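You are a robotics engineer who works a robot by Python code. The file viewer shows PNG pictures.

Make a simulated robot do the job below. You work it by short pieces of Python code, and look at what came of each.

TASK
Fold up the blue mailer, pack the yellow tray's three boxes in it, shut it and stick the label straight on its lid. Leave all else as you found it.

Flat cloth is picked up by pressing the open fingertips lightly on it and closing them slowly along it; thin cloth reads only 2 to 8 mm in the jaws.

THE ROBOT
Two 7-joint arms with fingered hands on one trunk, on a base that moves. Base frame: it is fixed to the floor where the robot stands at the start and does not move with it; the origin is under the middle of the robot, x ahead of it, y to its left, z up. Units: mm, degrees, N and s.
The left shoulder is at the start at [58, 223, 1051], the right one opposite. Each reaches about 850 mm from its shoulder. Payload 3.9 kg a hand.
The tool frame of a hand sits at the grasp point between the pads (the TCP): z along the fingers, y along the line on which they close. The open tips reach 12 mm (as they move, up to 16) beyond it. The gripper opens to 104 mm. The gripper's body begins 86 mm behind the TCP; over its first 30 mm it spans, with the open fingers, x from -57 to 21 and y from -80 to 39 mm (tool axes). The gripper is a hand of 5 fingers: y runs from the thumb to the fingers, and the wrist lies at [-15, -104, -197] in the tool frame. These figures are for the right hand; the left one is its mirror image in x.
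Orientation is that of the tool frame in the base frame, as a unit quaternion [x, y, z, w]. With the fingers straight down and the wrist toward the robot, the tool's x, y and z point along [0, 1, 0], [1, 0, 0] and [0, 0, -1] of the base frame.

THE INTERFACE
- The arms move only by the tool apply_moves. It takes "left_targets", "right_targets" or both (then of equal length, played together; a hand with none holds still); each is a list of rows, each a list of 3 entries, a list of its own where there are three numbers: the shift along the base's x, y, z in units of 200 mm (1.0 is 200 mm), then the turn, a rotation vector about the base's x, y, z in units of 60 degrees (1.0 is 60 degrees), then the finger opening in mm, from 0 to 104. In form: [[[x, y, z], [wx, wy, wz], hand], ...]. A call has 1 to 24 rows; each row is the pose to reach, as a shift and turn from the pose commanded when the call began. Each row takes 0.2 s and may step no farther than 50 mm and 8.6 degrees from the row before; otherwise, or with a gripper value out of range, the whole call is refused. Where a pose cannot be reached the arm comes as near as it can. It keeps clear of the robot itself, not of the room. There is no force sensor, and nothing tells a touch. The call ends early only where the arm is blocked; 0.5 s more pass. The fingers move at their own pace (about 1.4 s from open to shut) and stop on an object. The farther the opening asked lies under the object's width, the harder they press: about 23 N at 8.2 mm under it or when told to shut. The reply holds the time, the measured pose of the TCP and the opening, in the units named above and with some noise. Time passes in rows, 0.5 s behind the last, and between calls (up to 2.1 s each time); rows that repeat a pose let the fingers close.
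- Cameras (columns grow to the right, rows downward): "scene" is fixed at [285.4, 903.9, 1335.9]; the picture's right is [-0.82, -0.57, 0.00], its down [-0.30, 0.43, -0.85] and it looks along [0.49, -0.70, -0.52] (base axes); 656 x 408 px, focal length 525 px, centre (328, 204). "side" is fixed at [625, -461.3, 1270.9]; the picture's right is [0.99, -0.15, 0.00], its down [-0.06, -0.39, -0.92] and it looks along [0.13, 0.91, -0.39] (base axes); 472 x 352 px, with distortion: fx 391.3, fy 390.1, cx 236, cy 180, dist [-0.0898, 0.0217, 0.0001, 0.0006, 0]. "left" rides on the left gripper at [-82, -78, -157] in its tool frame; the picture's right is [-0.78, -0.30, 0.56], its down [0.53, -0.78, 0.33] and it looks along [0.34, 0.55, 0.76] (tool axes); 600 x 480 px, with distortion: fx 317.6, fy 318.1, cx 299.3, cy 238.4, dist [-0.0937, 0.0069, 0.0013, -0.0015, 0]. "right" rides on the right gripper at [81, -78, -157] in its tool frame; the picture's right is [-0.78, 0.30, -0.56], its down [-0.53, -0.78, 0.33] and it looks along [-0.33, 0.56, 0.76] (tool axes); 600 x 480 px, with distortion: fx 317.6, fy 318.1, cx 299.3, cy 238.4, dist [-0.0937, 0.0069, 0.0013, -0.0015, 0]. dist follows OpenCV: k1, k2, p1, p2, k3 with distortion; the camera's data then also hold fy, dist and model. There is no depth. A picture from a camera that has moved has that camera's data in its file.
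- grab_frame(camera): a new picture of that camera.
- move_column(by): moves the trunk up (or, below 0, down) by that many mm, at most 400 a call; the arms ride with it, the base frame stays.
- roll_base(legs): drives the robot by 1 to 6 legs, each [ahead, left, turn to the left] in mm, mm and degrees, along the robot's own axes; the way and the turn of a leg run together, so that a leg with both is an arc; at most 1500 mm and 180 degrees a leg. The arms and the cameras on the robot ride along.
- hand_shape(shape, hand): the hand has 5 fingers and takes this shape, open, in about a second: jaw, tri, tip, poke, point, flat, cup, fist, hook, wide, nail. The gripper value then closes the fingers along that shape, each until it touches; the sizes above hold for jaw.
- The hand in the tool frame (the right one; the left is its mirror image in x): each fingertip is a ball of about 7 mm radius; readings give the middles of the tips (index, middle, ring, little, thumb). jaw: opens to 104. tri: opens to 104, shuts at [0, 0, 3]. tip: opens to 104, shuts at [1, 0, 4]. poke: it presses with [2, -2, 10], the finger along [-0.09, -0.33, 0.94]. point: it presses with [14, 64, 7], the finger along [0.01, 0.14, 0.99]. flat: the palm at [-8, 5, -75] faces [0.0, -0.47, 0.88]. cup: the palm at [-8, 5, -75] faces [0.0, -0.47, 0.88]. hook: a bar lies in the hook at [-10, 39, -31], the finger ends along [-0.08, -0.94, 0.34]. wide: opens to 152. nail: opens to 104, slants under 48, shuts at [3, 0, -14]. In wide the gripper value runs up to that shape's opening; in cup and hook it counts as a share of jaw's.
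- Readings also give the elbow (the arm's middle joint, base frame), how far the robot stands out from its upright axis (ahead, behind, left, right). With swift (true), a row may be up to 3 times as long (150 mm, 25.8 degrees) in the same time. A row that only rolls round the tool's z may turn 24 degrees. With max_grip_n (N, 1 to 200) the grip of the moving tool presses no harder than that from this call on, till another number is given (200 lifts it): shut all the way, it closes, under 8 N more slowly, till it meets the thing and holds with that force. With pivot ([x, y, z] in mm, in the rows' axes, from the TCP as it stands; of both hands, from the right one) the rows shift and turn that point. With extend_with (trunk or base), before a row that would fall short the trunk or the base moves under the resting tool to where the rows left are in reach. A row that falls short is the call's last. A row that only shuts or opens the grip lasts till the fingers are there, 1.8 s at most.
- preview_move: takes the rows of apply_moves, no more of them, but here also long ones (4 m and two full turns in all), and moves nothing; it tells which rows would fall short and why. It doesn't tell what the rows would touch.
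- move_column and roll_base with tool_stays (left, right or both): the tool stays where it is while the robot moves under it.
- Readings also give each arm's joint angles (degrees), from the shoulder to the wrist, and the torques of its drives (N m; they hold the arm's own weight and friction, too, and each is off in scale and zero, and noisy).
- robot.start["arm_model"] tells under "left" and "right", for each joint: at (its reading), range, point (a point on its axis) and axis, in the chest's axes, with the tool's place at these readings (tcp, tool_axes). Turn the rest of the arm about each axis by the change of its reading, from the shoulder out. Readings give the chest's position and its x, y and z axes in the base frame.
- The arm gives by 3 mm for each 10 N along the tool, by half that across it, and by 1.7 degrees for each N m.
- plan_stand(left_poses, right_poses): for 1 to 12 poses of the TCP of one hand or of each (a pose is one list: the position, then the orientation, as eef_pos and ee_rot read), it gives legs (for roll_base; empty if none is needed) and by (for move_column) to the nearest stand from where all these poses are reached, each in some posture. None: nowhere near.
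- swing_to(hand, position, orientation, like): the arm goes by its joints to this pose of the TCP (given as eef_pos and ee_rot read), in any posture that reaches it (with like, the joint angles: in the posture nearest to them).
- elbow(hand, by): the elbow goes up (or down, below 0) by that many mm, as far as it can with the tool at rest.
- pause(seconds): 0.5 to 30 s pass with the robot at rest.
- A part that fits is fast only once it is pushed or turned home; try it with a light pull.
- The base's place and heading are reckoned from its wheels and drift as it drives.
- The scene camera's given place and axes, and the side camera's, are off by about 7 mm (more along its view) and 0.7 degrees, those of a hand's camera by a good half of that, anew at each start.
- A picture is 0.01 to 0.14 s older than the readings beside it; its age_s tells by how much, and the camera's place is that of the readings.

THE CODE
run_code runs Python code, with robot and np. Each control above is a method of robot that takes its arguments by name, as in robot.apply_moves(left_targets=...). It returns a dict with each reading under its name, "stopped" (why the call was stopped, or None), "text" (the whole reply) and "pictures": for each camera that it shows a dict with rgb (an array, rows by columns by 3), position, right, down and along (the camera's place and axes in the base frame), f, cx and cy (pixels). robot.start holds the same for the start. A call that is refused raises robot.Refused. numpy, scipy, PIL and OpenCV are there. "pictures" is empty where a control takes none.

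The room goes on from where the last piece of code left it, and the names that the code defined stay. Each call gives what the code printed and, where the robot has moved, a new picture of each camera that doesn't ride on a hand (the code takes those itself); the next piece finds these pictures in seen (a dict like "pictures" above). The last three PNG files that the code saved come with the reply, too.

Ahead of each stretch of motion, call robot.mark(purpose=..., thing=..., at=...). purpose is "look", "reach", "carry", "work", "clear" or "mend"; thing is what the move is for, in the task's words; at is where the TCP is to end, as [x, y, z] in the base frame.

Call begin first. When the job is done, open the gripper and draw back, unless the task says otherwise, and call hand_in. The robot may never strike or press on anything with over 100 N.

Request:
begin()

```text
The code runs in /workdir/runs/start0.
time_s: 0.0
left_eef_pos: [362.7, 442.3, 1028.1]
left_ee_rot: [0.708, 0.706, 0.0, 0.0]
left_grip_width: 103.5
left_shape: jaw
left_fingertips: [[-6.2, 57.7, 3.2], [11.4, 59.5, 4.5], [28.1, 60.3, -0.1], [43.3, 56.8, -19.1], [-0.3, -58.9, 2.5]]
left_joint angles: [15.3, 78.5, 42.8, 119.4, 86.6, -104.3, 21.9]
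left_joint torques: [6.76, 13.96, 5.45, -0.85, -0.12, 0.98, -0.15]
left_elbow: [76.9, 549.2, 1001.4]
right_eef_pos: [532.6, 4.5, 958.6]
right_ee_rot: [0.707, 0.707, -0.001, 0.0]
right_grip_width: 103.4
right_shape: jaw
right_fingertips: [[6.4, 57.7, 3.5], [-10.5, 59.6, 4.6], [-28.3, 59.1, -0.1], [-43.0, 57.6, -18.8], [1.1, -59.1, 2.5]]
right_joint angles: [99.7, 16.0, -70.7, 99.5, -124.3, 101.6, -106.2]
right_joint torques: [16.29, 1.23, 6.45, 0.98, -0.75, -0.1, 0.11]
right_elbow: [379.1, -293.3, 1059.6]
trunk travel left (down, up): [-175.0, 216.0]
robot x, y, heading: [-1.3, -0.0, 0.1]
stands out: [609.0, 424.0, 616.0, 358.0]
chest position: [20.2, 3.4, 1055.2]
chest axes: [[0.9858, -0.0003, -0.1678], [0.0, 1.0, -0.002], [0.1678, 0.0019, 0.9858]]
at 0 s; pictures: scene, side
```

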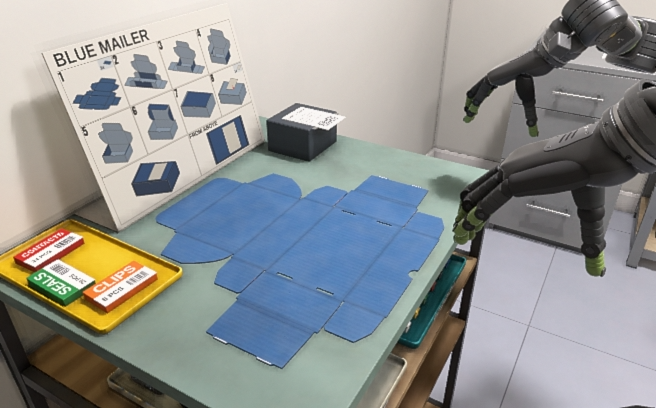

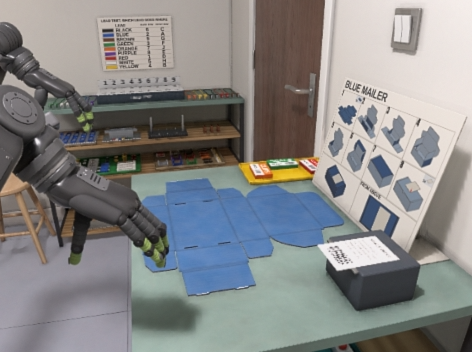

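```python
import numpy as np, cv2
from PIL import Image
print(robot.start.keys())
print(robot.start['arm_model'])
P={}
for c in ['scene','side','left','right']:
    r=robot.grab_frame(camera=c)
    P[c]=r['pictures'][c]
    print(c,{k:v for k,v in P[c].items() if k!='rgb'})
def save(p,name,scale=1,box=None):
    im=Image.fromarray(p['rgb'] if isinstance(p,dict) else p)
    if box: im=im.crop(box)
    im=im.resize((int(im.width*scale),int(im.height*scale)),Image.LANCZOS)
    im.save(name)
save(P['scene'],'a.png',5,(30,0,290,240))
save(P['left'],'b.png',2)
save(P['right'],'c.png',2)
```

```text
dict_keys(['stopped', 'text', 'time_s', 'left_eef_pos', 'left_ee_rot', 'left_grip_width', 'left_shape', 'left_fingertips', 'left_joint angles', 'left_joint torques', 'left_elbow', 'right_eef_pos', 'right_ee_rot', 'right_grip_width', 'right_shape', 'right_fingertips', 'right_joint angles', 'right_joint torques', 'right_elbow', 'trunk travel left (down, up)', 'robot x, y, heading', 'stands out', 'chest position', 'chest axes', 'pictures', 'arm_model'])
{'left': {'at': [15.26, 78.5, 42.79, 119.41, 86.64, -104.26, 21.92], 'range': [[-66.0, 170.0], [-23.0, 147.0], [-147.0, 147.0], [2.0, 144.0], [-164.0, 164.0], [-115.0, 115.0], [-172.0, 172.0]], 'point': [[38.5, 151.5, 0.7], [38.4, 221.0, 0.9], [43.6, 317.3, -17.8], [66.2, 544.8, -44.7], [114.7, 527.9, 39.7], [204.6, 452.9, 208.7], [244.6, 453.0, 171.0]], 'axis': [[0.0003, -1.0, -0.0019], [0.9644, -0.0002, 0.2645], [-0.0524, -0.9803, 0.1903], [0.8454, -0.145, -0.5141], [-0.4373, 0.3647, -0.822], [-0.2566, -0.9267, -0.2746], [-0.7276, -0.0018, 0.686]], 'slides': [False, False, False, False, False, False, False], 'tcp': [340.8, 438.4, 31.8], 'tool_axes': [[0.0006, 1.0, 0.0032], [0.9857, -0.0011, 0.1683], [0.1683, 0.003, -0.9857]]}, 'right':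 {'at': [99.68, 16.0, -70.68, 99.47, -124.28, 101.6, -106.24], 'range': [[-66.0, 170.0], [-23.0, 147.0], [-147.0, 147.0], [2.0, 144.0], [-164.0, 164.0], [-115.0, 115.0], [-172.0, 172.0]], 'point': [[38.6, -155.6, 0.1], [38.6, -225.1, 0.0], [131.7, -252.2, 16.0], [353.0, -297.3, 60.6], [376.3, -208.8, 98.0], [384.8, -15.7, 167.9], [424.8, -15.5, 130.2]], 'axis': [[0.0003, -1.0, -0.0019], [0.1695, 0.002, -0.9855], [0.9474, -0.2756, 0.1624], [-0.2497, -0.3199, 0.914], [0.0413, 0.9395, 0.3401], [-0.6588, 0.2816, -0.6977], [0.7275, 0.0023, -0.6861]], 'slides': [False, False, False, False, False, False, False], 'tcp': [520.9, -0.1, -8.9], 'tool_axes': [[-0.0003, 1.0, 0.003], [0.9858, -0.0002, 0.1681], [0.1681, 0.003, -0.9858]]}}
scene {'position': array([ 285.4,  903.9, 1335.9]), 'right': array([-0.8214, -0.5703,  0.    ]), 'down': array([-0.2986,  0.4302, -0.8519]), 'along': array([ 0.4859, -0.6998, -0.5237]), 'f': 525.2, 'cx': 328.0, 'cy': 204.0, 'age_s': 0.098}
side {'position': array([ 625. , -461.3, 1270.9]), 'right': array([ 0.9893, -0.1459,  0.    ]), 'down': array([-0.057 , -0.3862, -0.9207]), 'along': array([ 0.1344,  0.9108, -0.3904]), 'f': 391.3, 'cx': 236.0, 'cy': 180.0, 'fy': 390.1, 'dist': array([-0.0898,  0.0217,  0.0001,  0.0006,  0.    ]), 'model': 'radial', 'age_s': 0.1}
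left {'position': array([ 285.5,  361.6, 1183.8]), 'right': array([-0.2972, -0.7773, -0.5546]), 'down': array([-0.7769,  0.5345, -0.3328]), 'along': array([ 0.5551,  0.332 , -0.7626]), 'f': 317.6, 'cx': 299.3, 'cy': 238.4, 'fy': 318.1, 'dist': array([-0.0937,  0.0069,  0.0013, -0.0015,  0.    ]), 'model': 'radial', 'age_s': 0.111}
right {'position': array([ 454.3,   84.7, 1116.5]), 'right': array([ 0.2958, -0.7762,  0.5569]), 'down': array([-0.7774, -0.5344, -0.3318]), 'along': array([ 0.5551, -0.3348, -0.7614]), 'f': 317.6, 'cx': 299.3, 'cy': 238.4, 'fy': 318.1, 'dist': array([-0.0937,  0.0069,  0.0013, -0.0015,  0.    ]), 'model': 'radial', 'age_s': 0.1}
at 0 s; pictures: a.png, b.png, c.png
```

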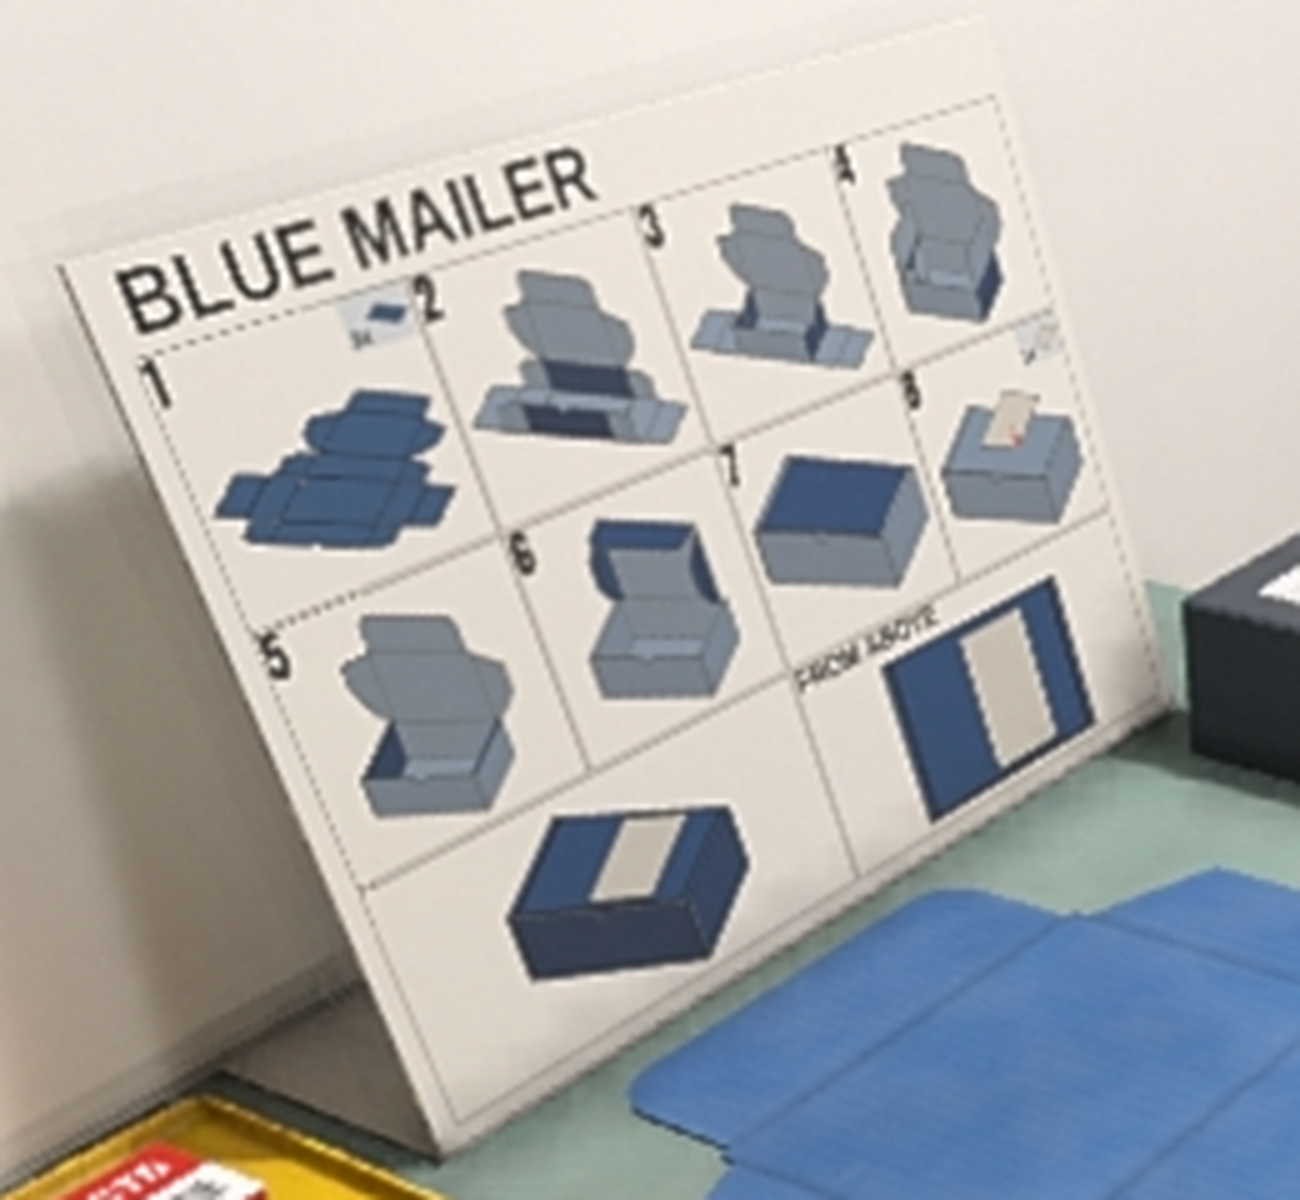

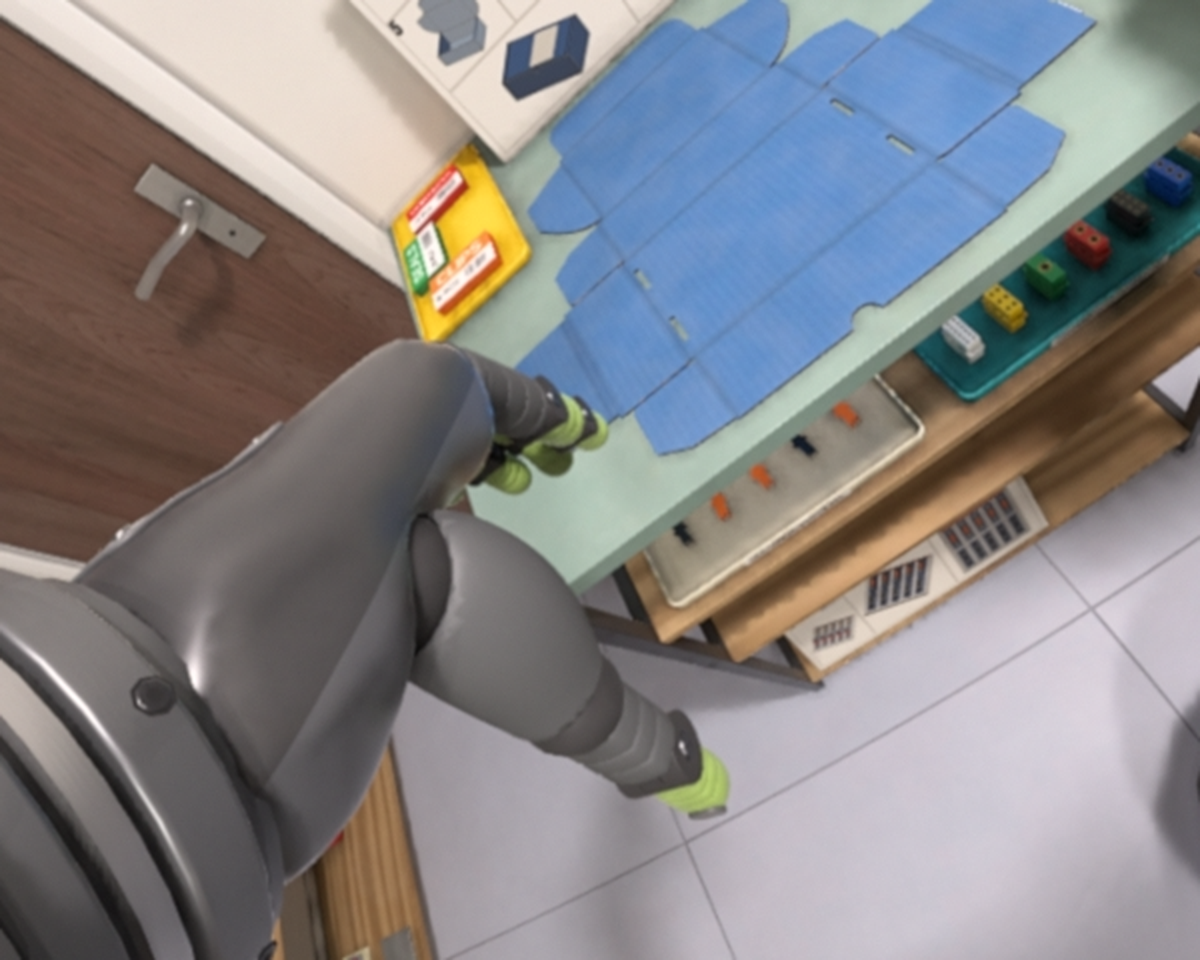

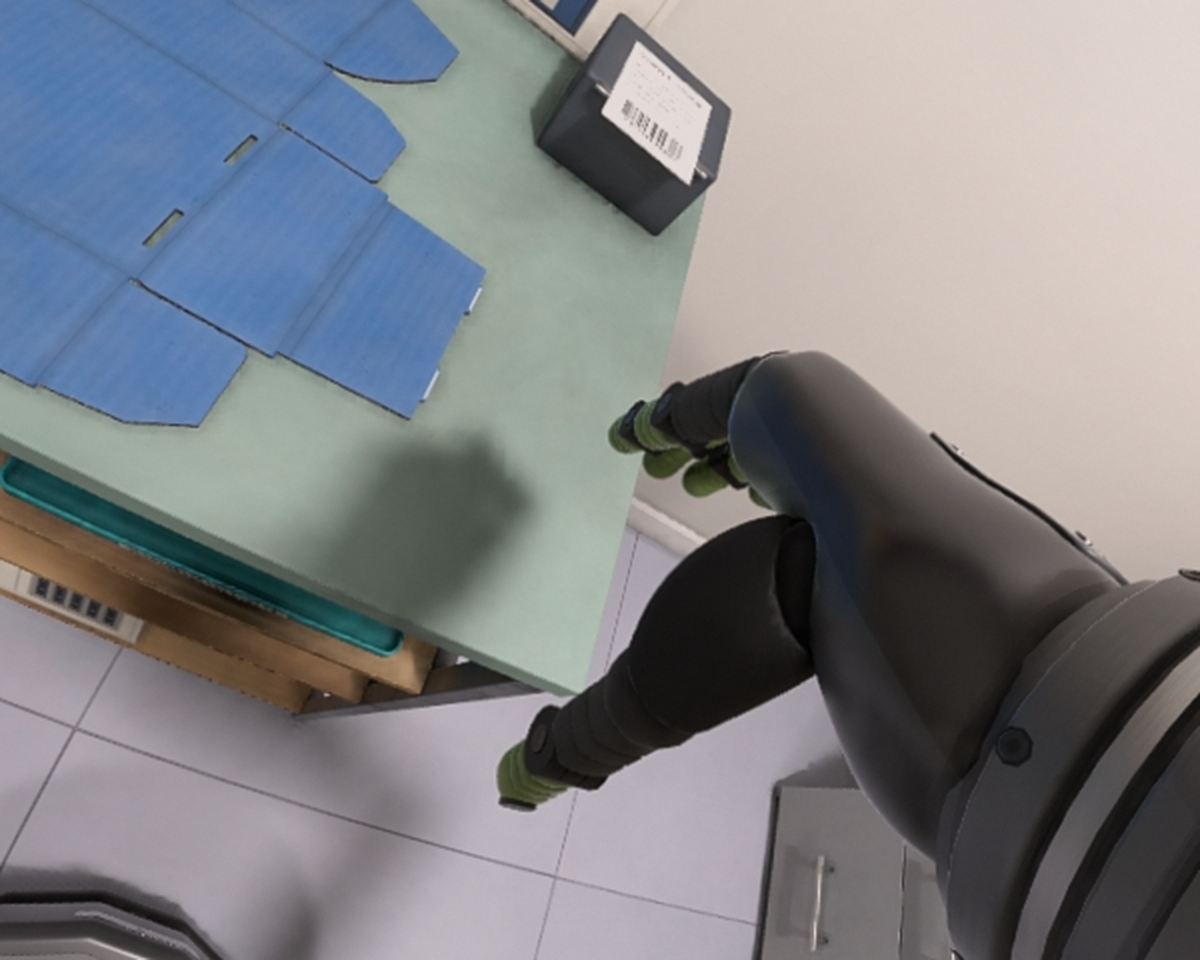

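```python
def avg(c,n=6):
    ps=[robot.grab_frame(camera=c)['pictures'][c] for _ in range(n)]
    p=dict(ps[0]); p['rgb']=np.mean([q['rgb'].astype(float) for q in ps],0).round().astype(np.uint8)
    for k in ['position','right','down','along']: p[k]=np.mean([q[k] for q in ps],0)
    return p
for c in P: P[c]=avg(c)
P0=dict(P)
save(P['scene'],'a.png',4,(140,160,470,380))
save(P['side'],'b.png',5,(120,150,360,310))
save(P['scene'],'c.png',6,(0,210,200,340))
```

```text
at 0 s; pictures: a.png, b.png, c.png
```

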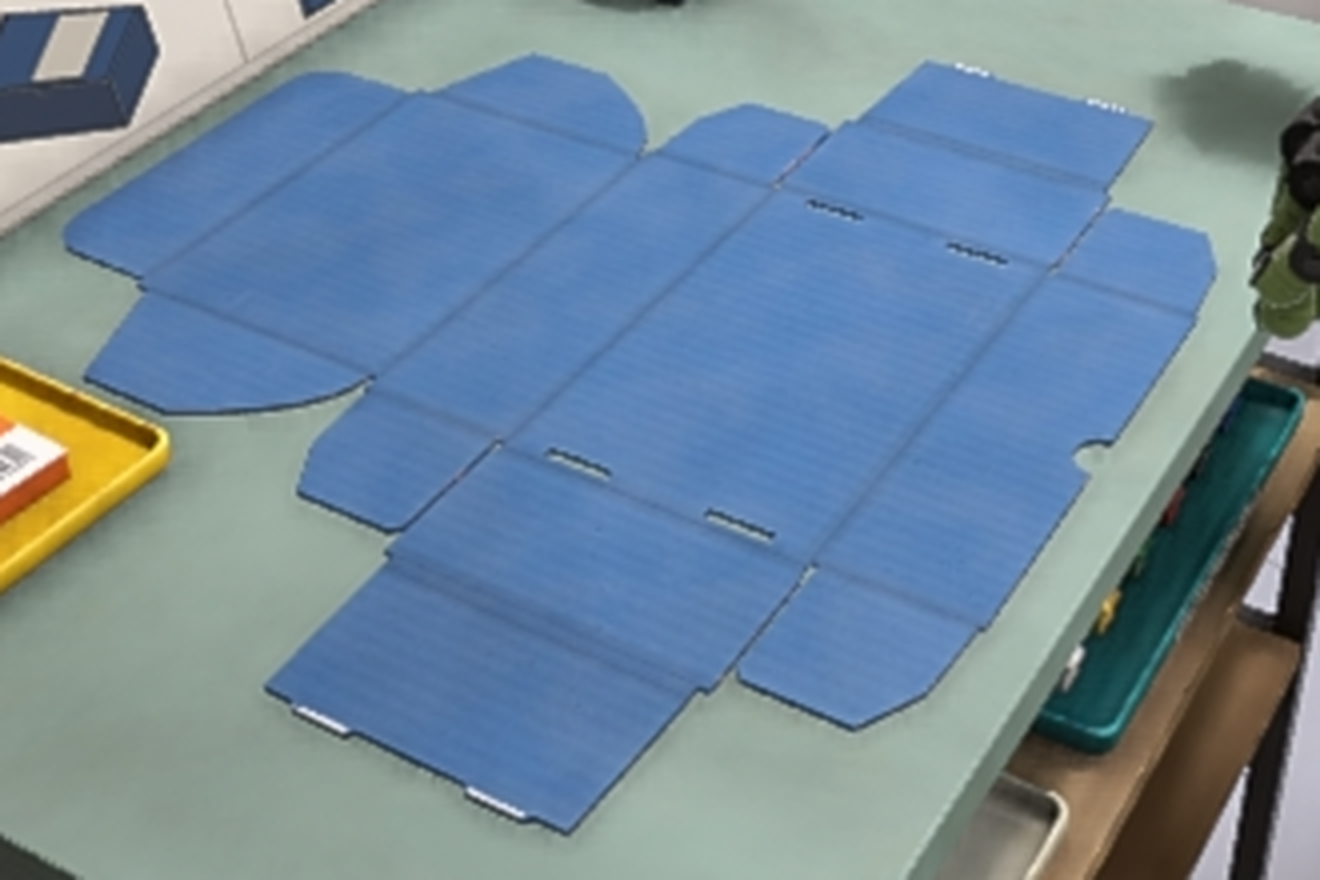

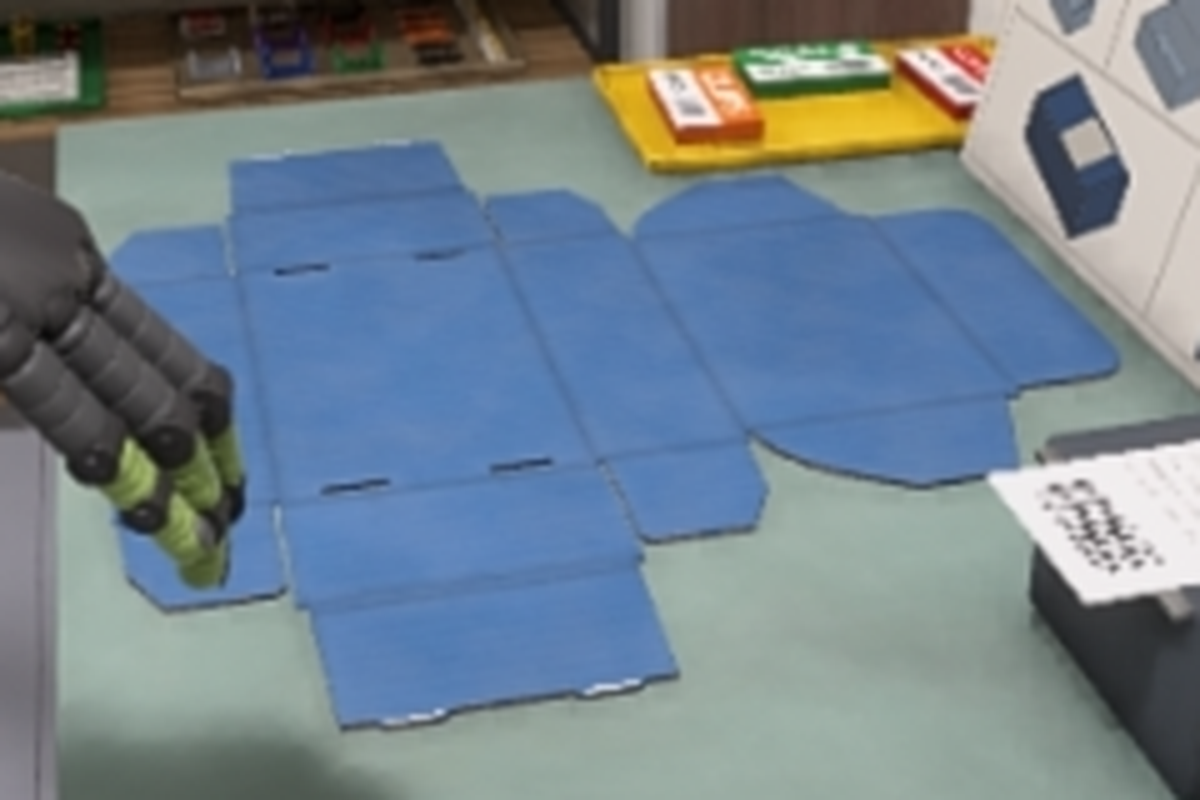

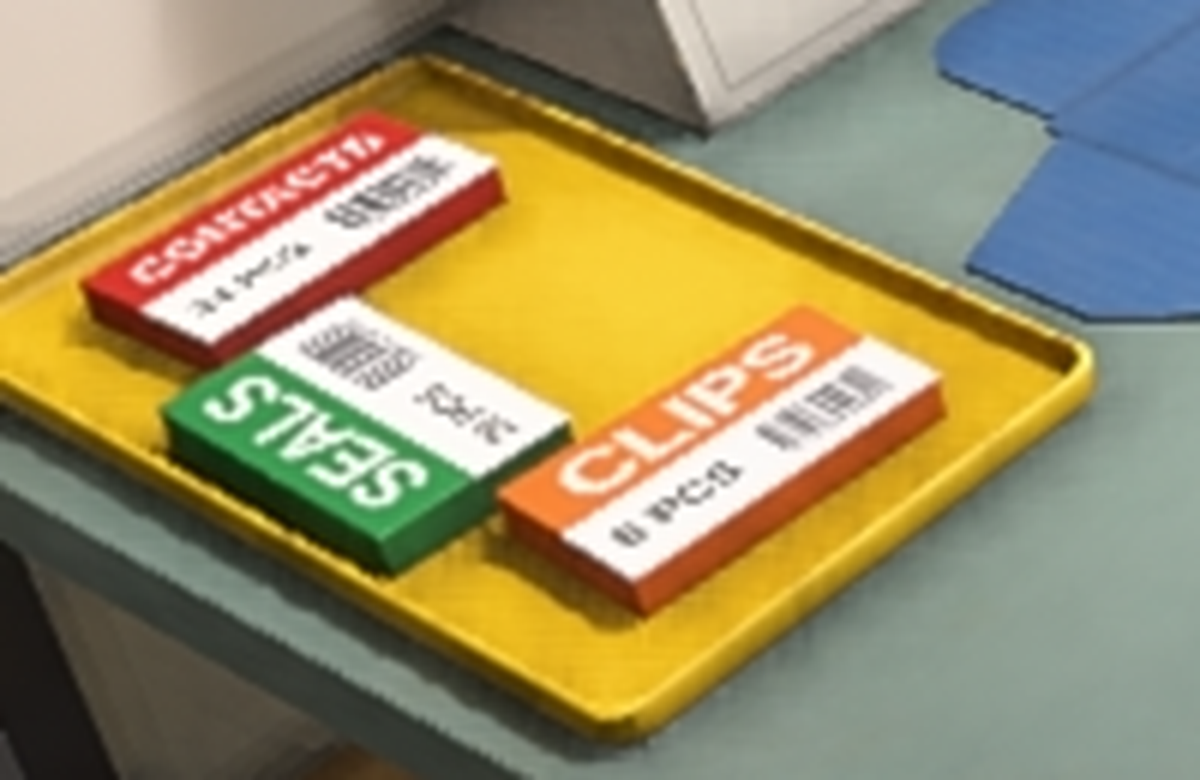

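```python
from scipy.spatial.transform import Rotation as Rot
from scipy.optimize import least_squares
def camK(p):
    K=np.array([[p['f'],0,p['cx']],[0,p.get('fy',p['f']),p['cy']],[0,0,1.]]); d=np.array(p.get('dist',np.zeros(5)),float); return K,d
def camR(p): return np.array([p['right'],p['down'],p['along']],float)
def ray(p,uv):
    K,d=camK(p); n=cv2.undistortPointsIter(np.array([[uv]],float),K,d,None,None,(3,50,1e-9))[0,0]
    v=camR(p).T@np.array([n[0],n[1],1.]); return np.array(p['position'],float),v/np.linalg.norm(v)
def proj(p,X):
    K,d=camK(p); X=np.atleast_2d(np.array(X,float)); Y=(X-p['position'])@camR(p).T
    return cv2.projectPoints(Y,np.zeros(3),np.zeros(3),K,d)[0][:,0]
def onz(p,uv,z):
    o,v=ray(p,uv); return o+v*(z-o[2])/v[2]
def tri(obs):
    A=np.zeros((3,3));b=np.zeros(3)
    rs=[ray(p,uv) for p,uv in obs]
    for o,v in rs:
        M=np.eye(3)-np.outer(v,v);A+=M;b+=M@o
    X=np.linalg.solve(A,b); return X,[round(float(np.linalg.norm(np.cross(X-o,v))),1) for o,v in rs]
def uv(x,y,s,x0=0,y0=0): return ((x+.5)/s-.5+x0,(y+.5)/s-.5+y0)
sc=lambda x,y:uv(x,y,4,140,160); sd=lambda x,y:uv(x,y,5,120,150); h2=lambda x,y:uv(x,y,2)
np.set_printoptions(precision=1,suppress=True,linewidth=150)
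O={'slotRF':dict(scene=sc(977,254),side=sd(355,487),left=h2(901,145),right=h2(164,228)),
'slotRB':dict(scene=sc(835,210),side=sd(521,466),left=h2(842,107),right=h2(241,150)),
'slotLF':dict(scene=sc(739,525),side=sd(301,270),left=h2(680,328)),
'slotLB':dict(scene=sc(579,464),side=sd(440,256),left=h2(643,279)),
'inRF':dict(scene=sc(1152,121),side=sd(342,726),left=h2(1097,20),right=h2(410,417)),
'inRB':dict(scene=sc(927,62),side=sd(679,674),right=h2(486,271)),
'inLF':dict(scene=sc(568,830),side=sd(230,162)),
'inLB':dict(scene=sc(265,688),side=sd(440,142)),
'earRF':dict(scene=sc(1211,233),side=sd(165,609),left=h2(1065,132),right=h2(199,425)),
}
for k,o in O.items():
    X,e=tri([(P[c],u) for c,u in o.items()]); print(k,X,e)
    for c,u in o.items(): print('    ',c,onz(P[c],u,X[2]))
save(P['left'],'a.png',4,(230,0,570,240))
save(P['right'],'b.png',4,(0,0,380,230))
```

```text
slotRF [636.2 217.  830.2] [6.8, 7.9, 5.4, 6.5]
     scene [638.8 224.9 830.2]
     side [632.5 229.8 830.2]
     left [629.7 215.6 830.2]
     right [639.4 211.3 830.2]
slotRB [704.9 223.  830.3] [7.3, 8.0, 5.5, 6.3]
     scene [708.6 230.3 830.3]
     side [702.1 236.1 830.3]
     left [697.8 221.3 830.3]
     right [706.4 216.9 830.3]
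slotLF [617.5 420.5 831. ] [8.9, 7.1, 9.8]
     scene [621.3 429.3 831. ]
     side [613.7 434.2 831. ]
     left [612.9 411.  831. ]
slotLB [687.  426.9 830.5] [8.5, 7.0, 10.3]
     scene [690.9 435.  830.5]
     side [684.6 441.2 830.5]
     left [680.7 416.9 830.5]
inRF [623.5  71.8 831.4] [5.4, 4.2, 5.1, 4.0]
     scene [626.   78.2 831.4]
     side [621.6  77.8 831.4]
     left [617.3  71.5 831.4]
     right [626.2  68.6 831.4]
inRB [742.8  83.1 831.6] [5.1, 4.5, 5.8]
     scene [744.9  89.  831.6]
     side [740.9  88.9 831.6]
     right [741.   77.4 831.6]
inLF [578.4 575.7 834.2] [3.0, 3.0]
     scene [581.8 575.6 834.2]
     side [575.9 572.3 834.2]
inLB [697.8 586.7 834.4] [1.9, 1.9]
     scene [700.2 586.4 834.4]
     side [696.1 583.9 834.4]
earRF [561.7 146.  831. ] [4.2, 5.5, 3.5, 5.9]
     scene [561.9 152.7 831. ]
     side [558.5 154.2 831. ]
     left [557.4 146.4 831. ]
     right [565.8 141.6 831. ]
at 0 s; pictures: a.png, b.png
```

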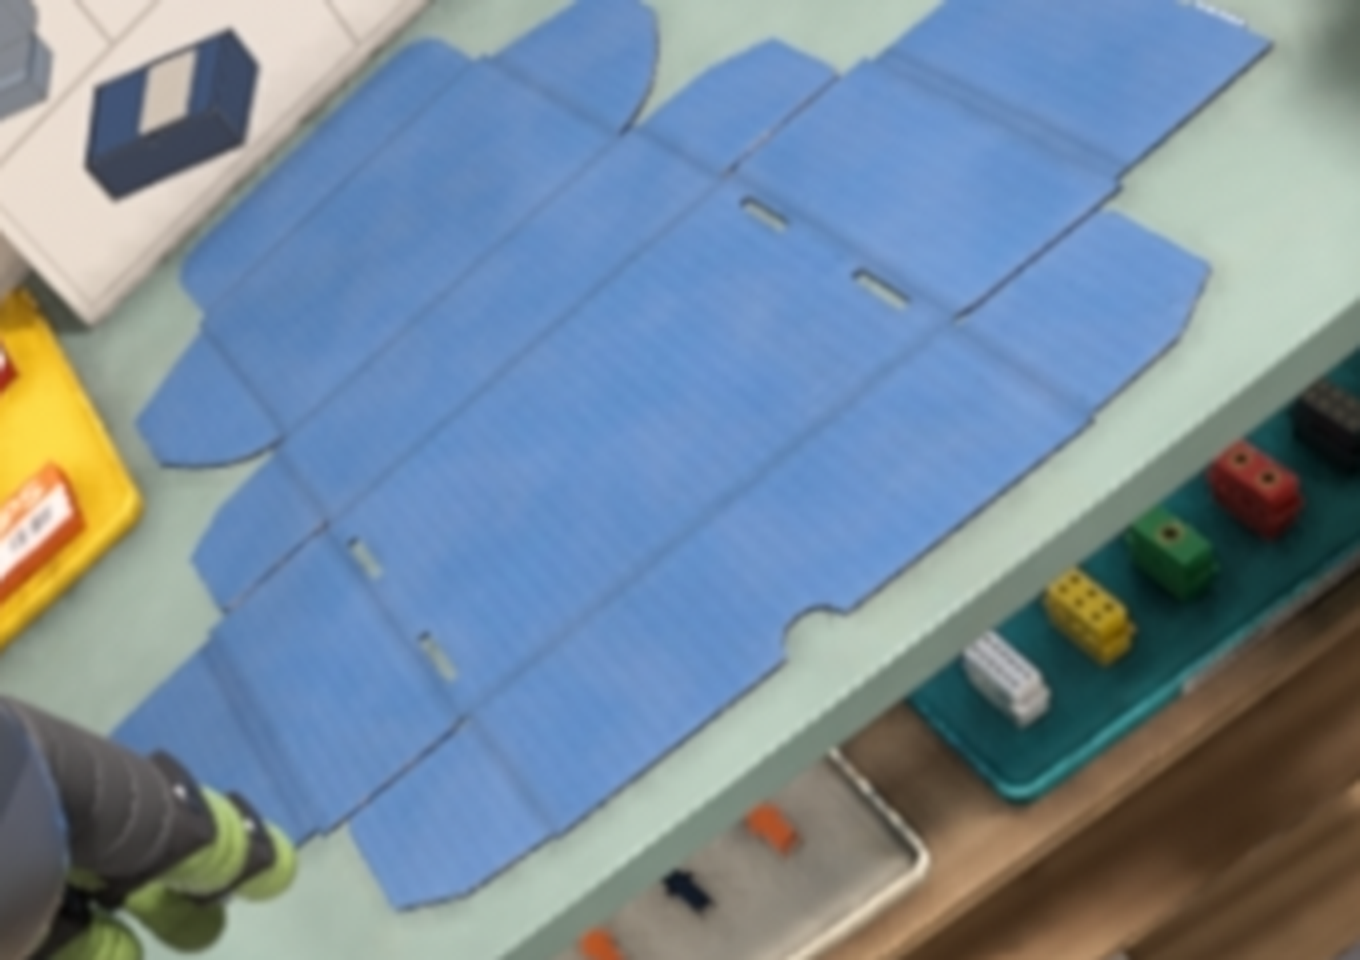

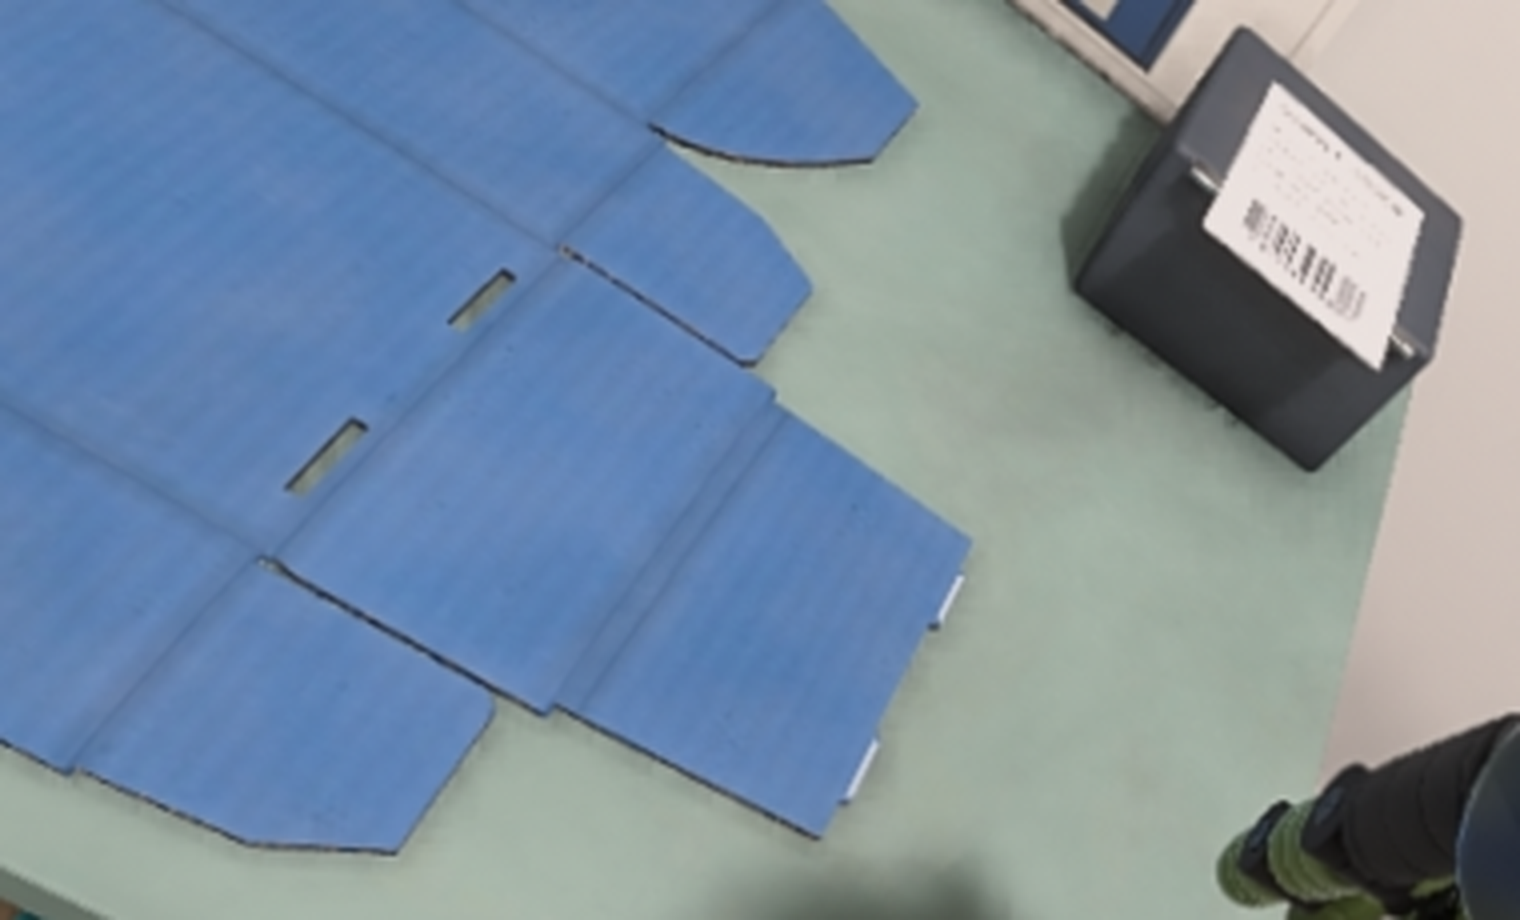

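```python
lf=lambda x,y:uv(x,y,4,230,0); rt=lambda x,y:uv(x,y,4,0,0)
O={'slotRF':dict(scene=sc(977,254),side=sd(355,487),left=lf(881,288),right=rt(327,457)),
'slotRB':dict(scene=sc(835,210),side=sd(521,466),left=lf(764,213),right=rt(482,300)),
'slotLF':dict(scene=sc(739,525),side=sd(301,270),left=lf(438,656)),
'slotLB':dict(scene=sc(579,464),side=sd(440,256),left=lf(365,557)),
'inRF':dict(scene=sc(1152,121),side=sd(342,726),left=lf(1272,43),right=rt(820,836)),
'inRB':dict(scene=sc(927,62),side=sd(679,674),right=rt(972,541)),
'inLF':dict(scene=sc(568,830),side=sd(230,162)),
'inLB':dict(scene=sc(265,688),side=sd(440,142)),
'earRF':dict(scene=sc(1211,233),side=sd(165,609),left=lf(1212,269),right=rt(397,852)),
'cRF':dict(scene=sc(1054,269),side=sd(278,507),left=lf(957,320),right=rt(262,559)),
'cRB':dict(scene=sc(776,184),side=sd(601,462),left=lf(731,170),right=rt(562,247)),
'cLF':dict(scene=sc(813,567),side=sd(233,276),left=lf(465,718)),
'cLB':dict(scene=sc(500,441),side=sd(498,240),left=lf(326,523)),
'fwR':dict(scene=sc(1194,318),left=lf(1094,420),right=rt(70,773)),
'fwL':dict(scene=sc(986,629),left=lf(562,836)),
'earLF':dict(scene=sc(855,727),side=sd(136,233),left=lf(401,909)),
'earRB':dict(scene=sc(749,103),side=sd(757,527),left=lf(773,38),right=rt(812,289)),
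'earLB':dict(scene=sc(298,492),side=sd(569,190),left=lf(191,560)),
'dR1':dict(scene=sc(533,54),right=rt(917,104)),
'dR2':dict(scene=sc(603,72),side=sd(922,486),right=rt(872,160)),
'dL1':dict(scene=sc(84,378),side=sd(779,175),left=lf(135,423)),
'dL2':dict(scene=sc(166,412),side=sd(708,182),left=lf(162,464)),
'lRB':dict(scene=sc(641,153),side=sd(750,430),left=lf(625,131),right=rt(651,125)),
'lLB':dict(scene=sc(373,377),side=sd(632,238),left=lf(281,441)),
'lRF':dict(scene=sc(420,92),side=sd(1013,396),left=lf(487,57)),
'lLF':dict(scene=sc(139,286),side=sd(872,215),left=lf(201,323)),
}
cams=['scene','side','left','right']
def corr(p,x):
    # x: position offset in camera axes, rotation vec (deg) in camera axes
    q=dict(p); R=camR(p)
    q['position']=np.array(p['position'])+R.T@x[:3]
    R2=Rot.from_rotvec(np.radians(x[3:6])).as_matrix().T@R
    q['right'],q['down'],q['along']=R2
    return q
sig={'scene':[4,4,7,.45,.45,.45],'side':[4,4,7,.45,.45,.45],'left':[2.5,2.5,3.5,.25,.25,.25],'right':[2.5,2.5,3.5,.25,.25,.25]}
keys=list(O)
def res(x):
    r=[];C={c:corr(P0[c],x[6*i:6*i+6]) for i,c in enumerate(cams)}
    for i,c in enumerate(cams): r+=list(x[6*i:6*i+6]/np.array(sig[c]))
    z=x[24]
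    for j,k in enumerate(keys):
        X=np.array([x[25+3*j],x[26+3*j],z+x[27+3*j]]); r.append(x[27+3*j]/.5)
        for c,u in O[k].items(): r+=list((proj(C[c],X)[0]-u)/.4)
    return np.array(r)
x0=np.zeros(25+3*len(keys));x0[24]=831
for j,k in enumerate(keys): x0[25+3*j:27+3*j]=onz(P0['scene'],O[k]['scene'],831)[:2]
s=least_squares(res,x0,loss='soft_l1',f_scale=2); x=s.x
cov=np.linalg.inv(s.jac.T@s.jac)
np.set_printoptions(precision=2)
print(x[:24].reshape(4,6),x[24],np.sqrt(np.diag(cov))[24:27],np.sqrt(np.mean(s.fun**2)))
CX={c:x[6*i:6*i+6] for i,c in enumerate(cams)}
for j,k in enumerate(keys): print(k,x[25+3*j:28+3*j])
ZB=x[24]
def rect(p,z,xr,yr,s=2):
    # top view: image up=+x, image left=+y
    xs=np.arange(xr[1],xr[0],-1/s); ys=np.arange(yr[1],yr[0],-1/s)
    X,Y=np.meshgrid(xs,ys,indexing='ij'); pts=np.stack([X,Y,np.full_like(X,z)],-1).reshape(-1,3)
    u=proj(p,pts).reshape(len(xs),len(ys),2).astype(np.float32)
    return cv2.remap(p['rgb'],u[...,0],u[...,1],cv2.INTER_CUBIC)
def grid(im,xr,yr,s=2,st=50):
    im=im.copy()
    for xx in range(int(np.ceil(xr[0]/st)*st),int(xr[1]),st):
        v=int((xr[1]-xx)*s); cv2.line(im,(0,v),(12,v),(255,0,0),1); cv2.putText(im,str(xx),(14,v+4),0,.45,(255,0,0),1)
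        for yy in range(int(np.ceil(yr[0]/st)*st),int(yr[1]),st):
            u=int((yr[1]-yy)*s); cv2.drawMarker(im,(u,v),(255,0,0),0,7,1)
    for yy in range(int(np.ceil(yr[0]/st)*st),int(yr[1]),st):
        u=int((yr[1]-yy)*s); cv2.putText(im,str(yy),(u-12,14),0,.45,(255,0,0),1)
    return im
xr=(480,1130);yr=(-200,760)
for n,c in zip('abc',['scene','side','left']):
    Image.fromarray(grid(rect(corr(P0[c],CX[c]),ZB,xr,yr,1.5),xr,yr,1.5)).save(n+'.png')
```

```text
[[ 2.79 -3.41 14.57 -0.39 -0.02  0.05]
 [ 5.31  4.79 -4.68 -0.59  0.45  0.24]
 [-3.13  0.34 -0.36 -0.11 -0.33 -0.01]
 [-2.06  1.23 -2.3  -0.04  0.1   0.02]] 821.2244611554223 [2.92 2.49 2.18] 0.7603164239719183
slotRF [642.21 216.42   0.27]
slotRB [711.73 222.23   0.27]
slotLF [625.72 418.62   0.27]
slotLB [695.55 424.41   0.1 ]
inRF [629.5   69.02  -0.05]
inRB [749.33  78.64  -0.05]
inLF [588.85 562.     0.02]
inLB [708.66 572.8   -0.09]
earRF [566.51 144.94  -0.07]
cRF [609.5  208.52   0.2 ]
cRB [744.92 219.31   0.77]
cLF [592.09 421.2   -0.  ]
cLB [727.58 432.02   0.84]
fwR [544.82 204.32  -0.71]
fwL [526.49 412.69  -0.32]
earLF [539.41 475.62  -0.45]
earRB [798.28 164.22  -0.24]
earLB [771.13 496.    -0.24]
dR1 [917.05 185.71  -0.03]
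dR2 [873.02 181.56  -0.1 ]
dL1 [890.75 494.91   0.03]
dL2 [847.83 490.88  -0.26]
lRB [812.03 232.98   0.58]
lLB [795.54 430.65   0.23]
lRF [936.47 246.64  -0.31]
lLF [923.85 438.24  -0.47]
at 0 s; pictures: a.png, b.png, c.png
```

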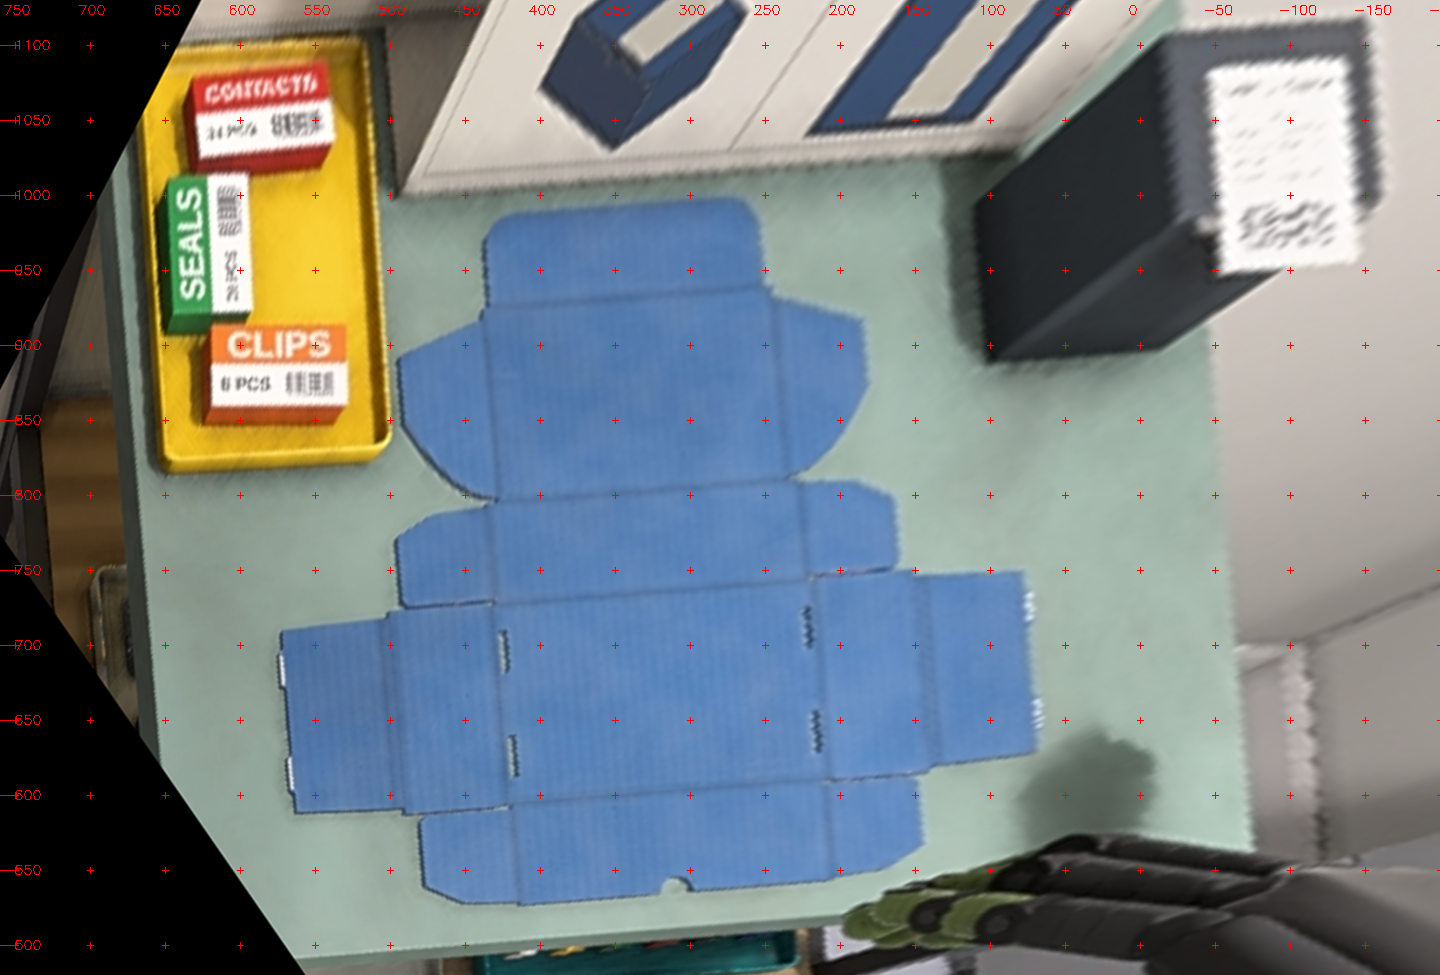

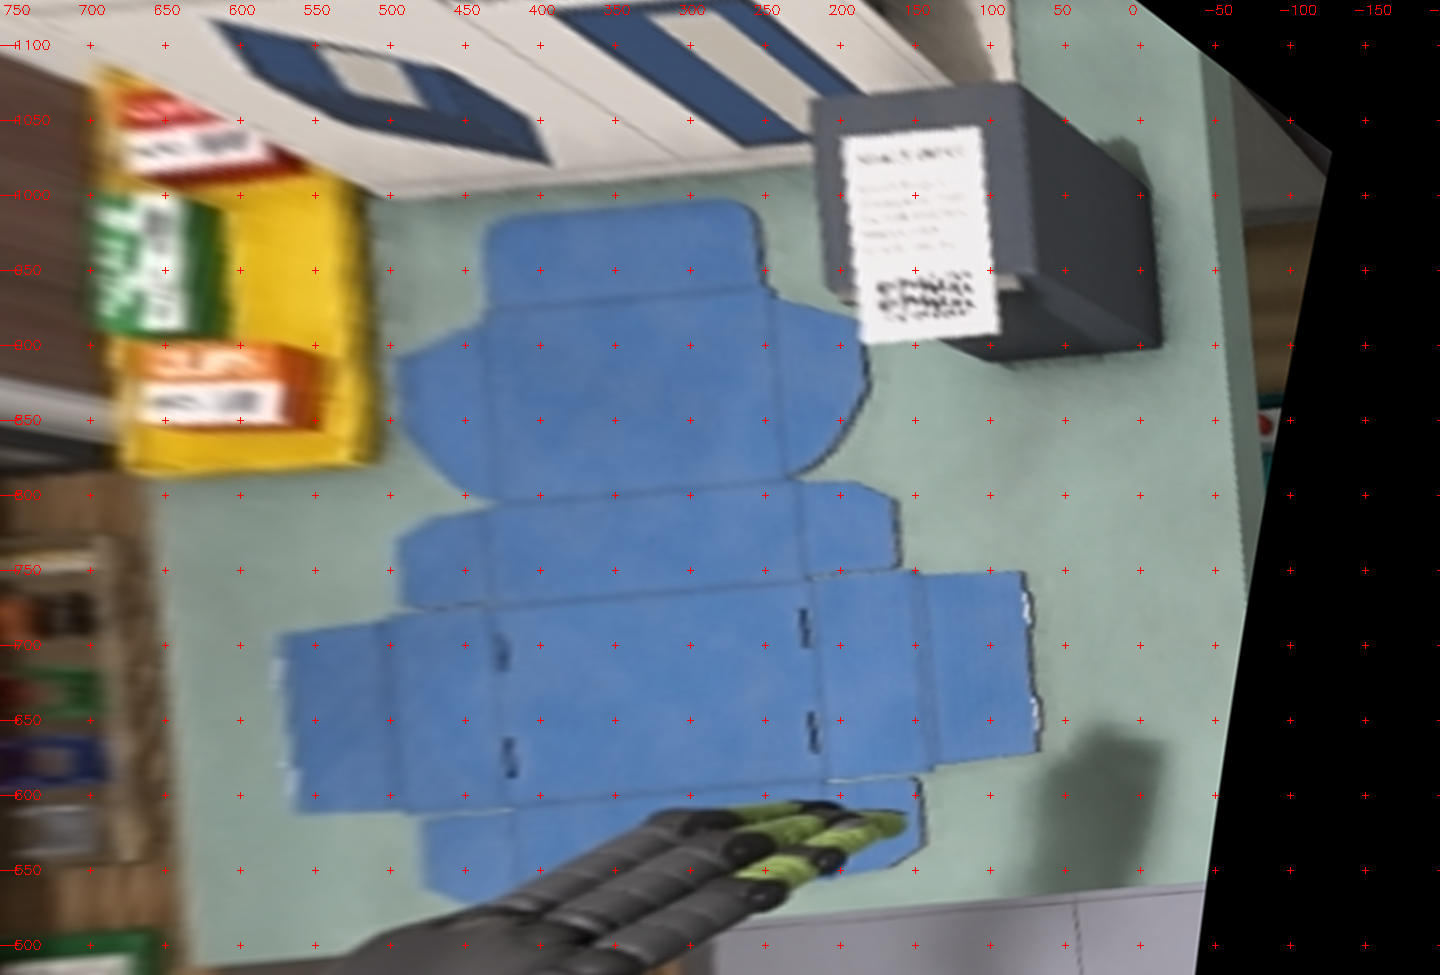

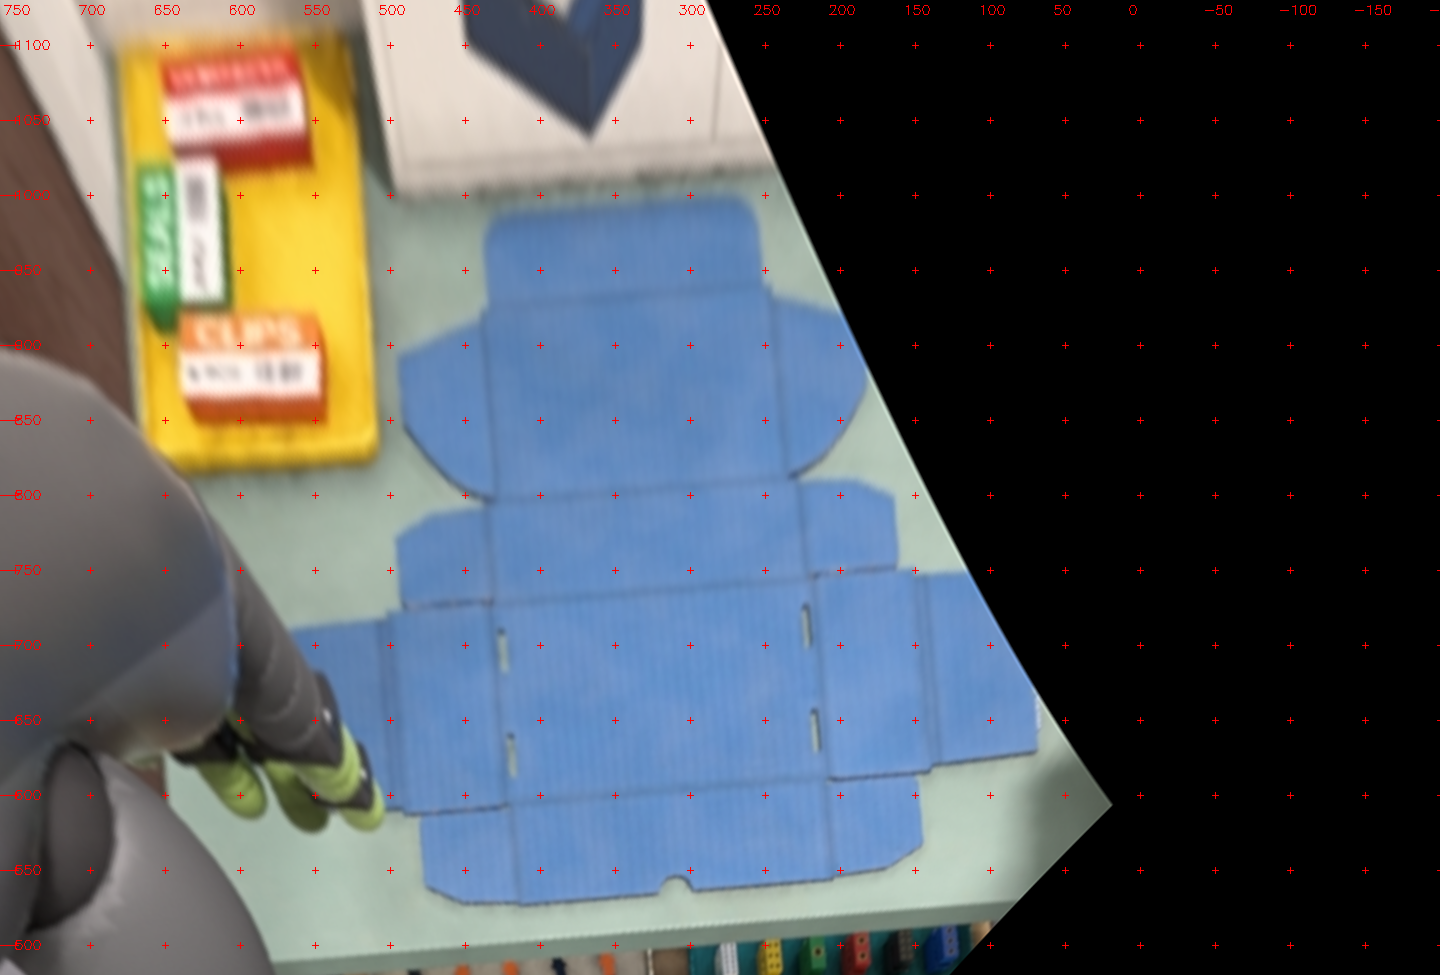

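```python
PT={k:np.array([x[25+3*j],x[26+3*j],ZB]) for j,k in enumerate(keys)}
c0=np.mean([PT[k] for k in ['cRF','cRB','cLF','cLB']],0)
dv=(PT['inLF']+PT['inLB']-PT['inRF']-PT['inRB']); th0=np.arctan2(-dv[0],dv[1]); print(c0,np.degrees(th0))
Rz=lambda a:Rot.from_euler('z',a).as_matrix()
for k in keys: print(k,(Rz(th0).T@(PT[k]-c0))[:2])
def rectM(p,c,th,w,ur,vr,s=2):
    us=np.arange(ur[1],ur[0],-1/s); vs=np.arange(vr[1],vr[0],-1/s)
    X,Y=np.meshgrid(us,vs,indexing='ij'); pts=np.stack([X,Y,np.full_like(X,w)],-1).reshape(-1,3)@Rz(th).T+c
    u=proj(p,pts).reshape(len(us),len(vs),2).astype(np.float32)
    return cv2.remap(p['rgb'],u[...,0],u[...,1],cv2.INTER_CUBIC)
ur=(-170,350);vr=(-270,270)
Image.fromarray(grid(rectM(corr(P0['scene'],CX['scene']),c0,th0,0,ur,vr,2.5),ur,vr,2.5)).save('a.png')
def montage(items,name):
    ims=[]
    for p,box,s in items:
        im=Image.fromarray(p['rgb'] if isinstance(p,dict) else p).crop(box); ims.append(im.resize((int(im.width*s),int(im.height*s)),Image.LANCZOS))
    W=sum(i.width for i in ims);H=max(i.height for i in ims);M=Image.new('RGB',(W,H));x_=0
    for i in ims: M.paste(i,(x_,0));x_+=i.width
    M.save(name)
montage([(P0['scene'],(440,170,500,255),7),(P0['scene'],(570,220,620,290),8),(P0['side'],(55,210,180,280),5)],'b.png')
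montage([(P0['scene'],(255,90,355,170),7),(P0['side'],(305,220,430,320),6)],'c.png')
```

```text
[668.52 320.26 821.22] 4.709403872256558
slotRF [ -34.75 -101.33]
slotRB [  35.02 -101.25]
slotLF [-34.58 101.54]
slotLB [ 35.49 101.57]
inRF [ -59.51 -247.19]
inRB [  60.7  -247.44]
inLF [-59.56 247.47]
inLB [ 60.74 248.39]
earRF [-116.06 -166.35]
cRF [ -68.   -106.52]
cRB [  67.85 -106.89]
cLF [-67.88 106.87]
cLB [ 68.03 106.54]
fwR [-132.8  -105.39]
fwL [-133.96  103.77]
earLF [-115.92  165.43]
earRB [ 116.51 -166.17]
earLB [116.69 166.72]
dR1 [ 236.64 -154.51]
dR2 [ 192.43 -155.02]
dL1 [235.82 155.81]
dL2 [192.71 155.32]
lRB [135.86 -98.77]
lLB [135.65  99.59]
lRF [261.   -95.37]
lLF [264.15  96.61]
at 0 s; pictures: a.png, b.png, c.png
```

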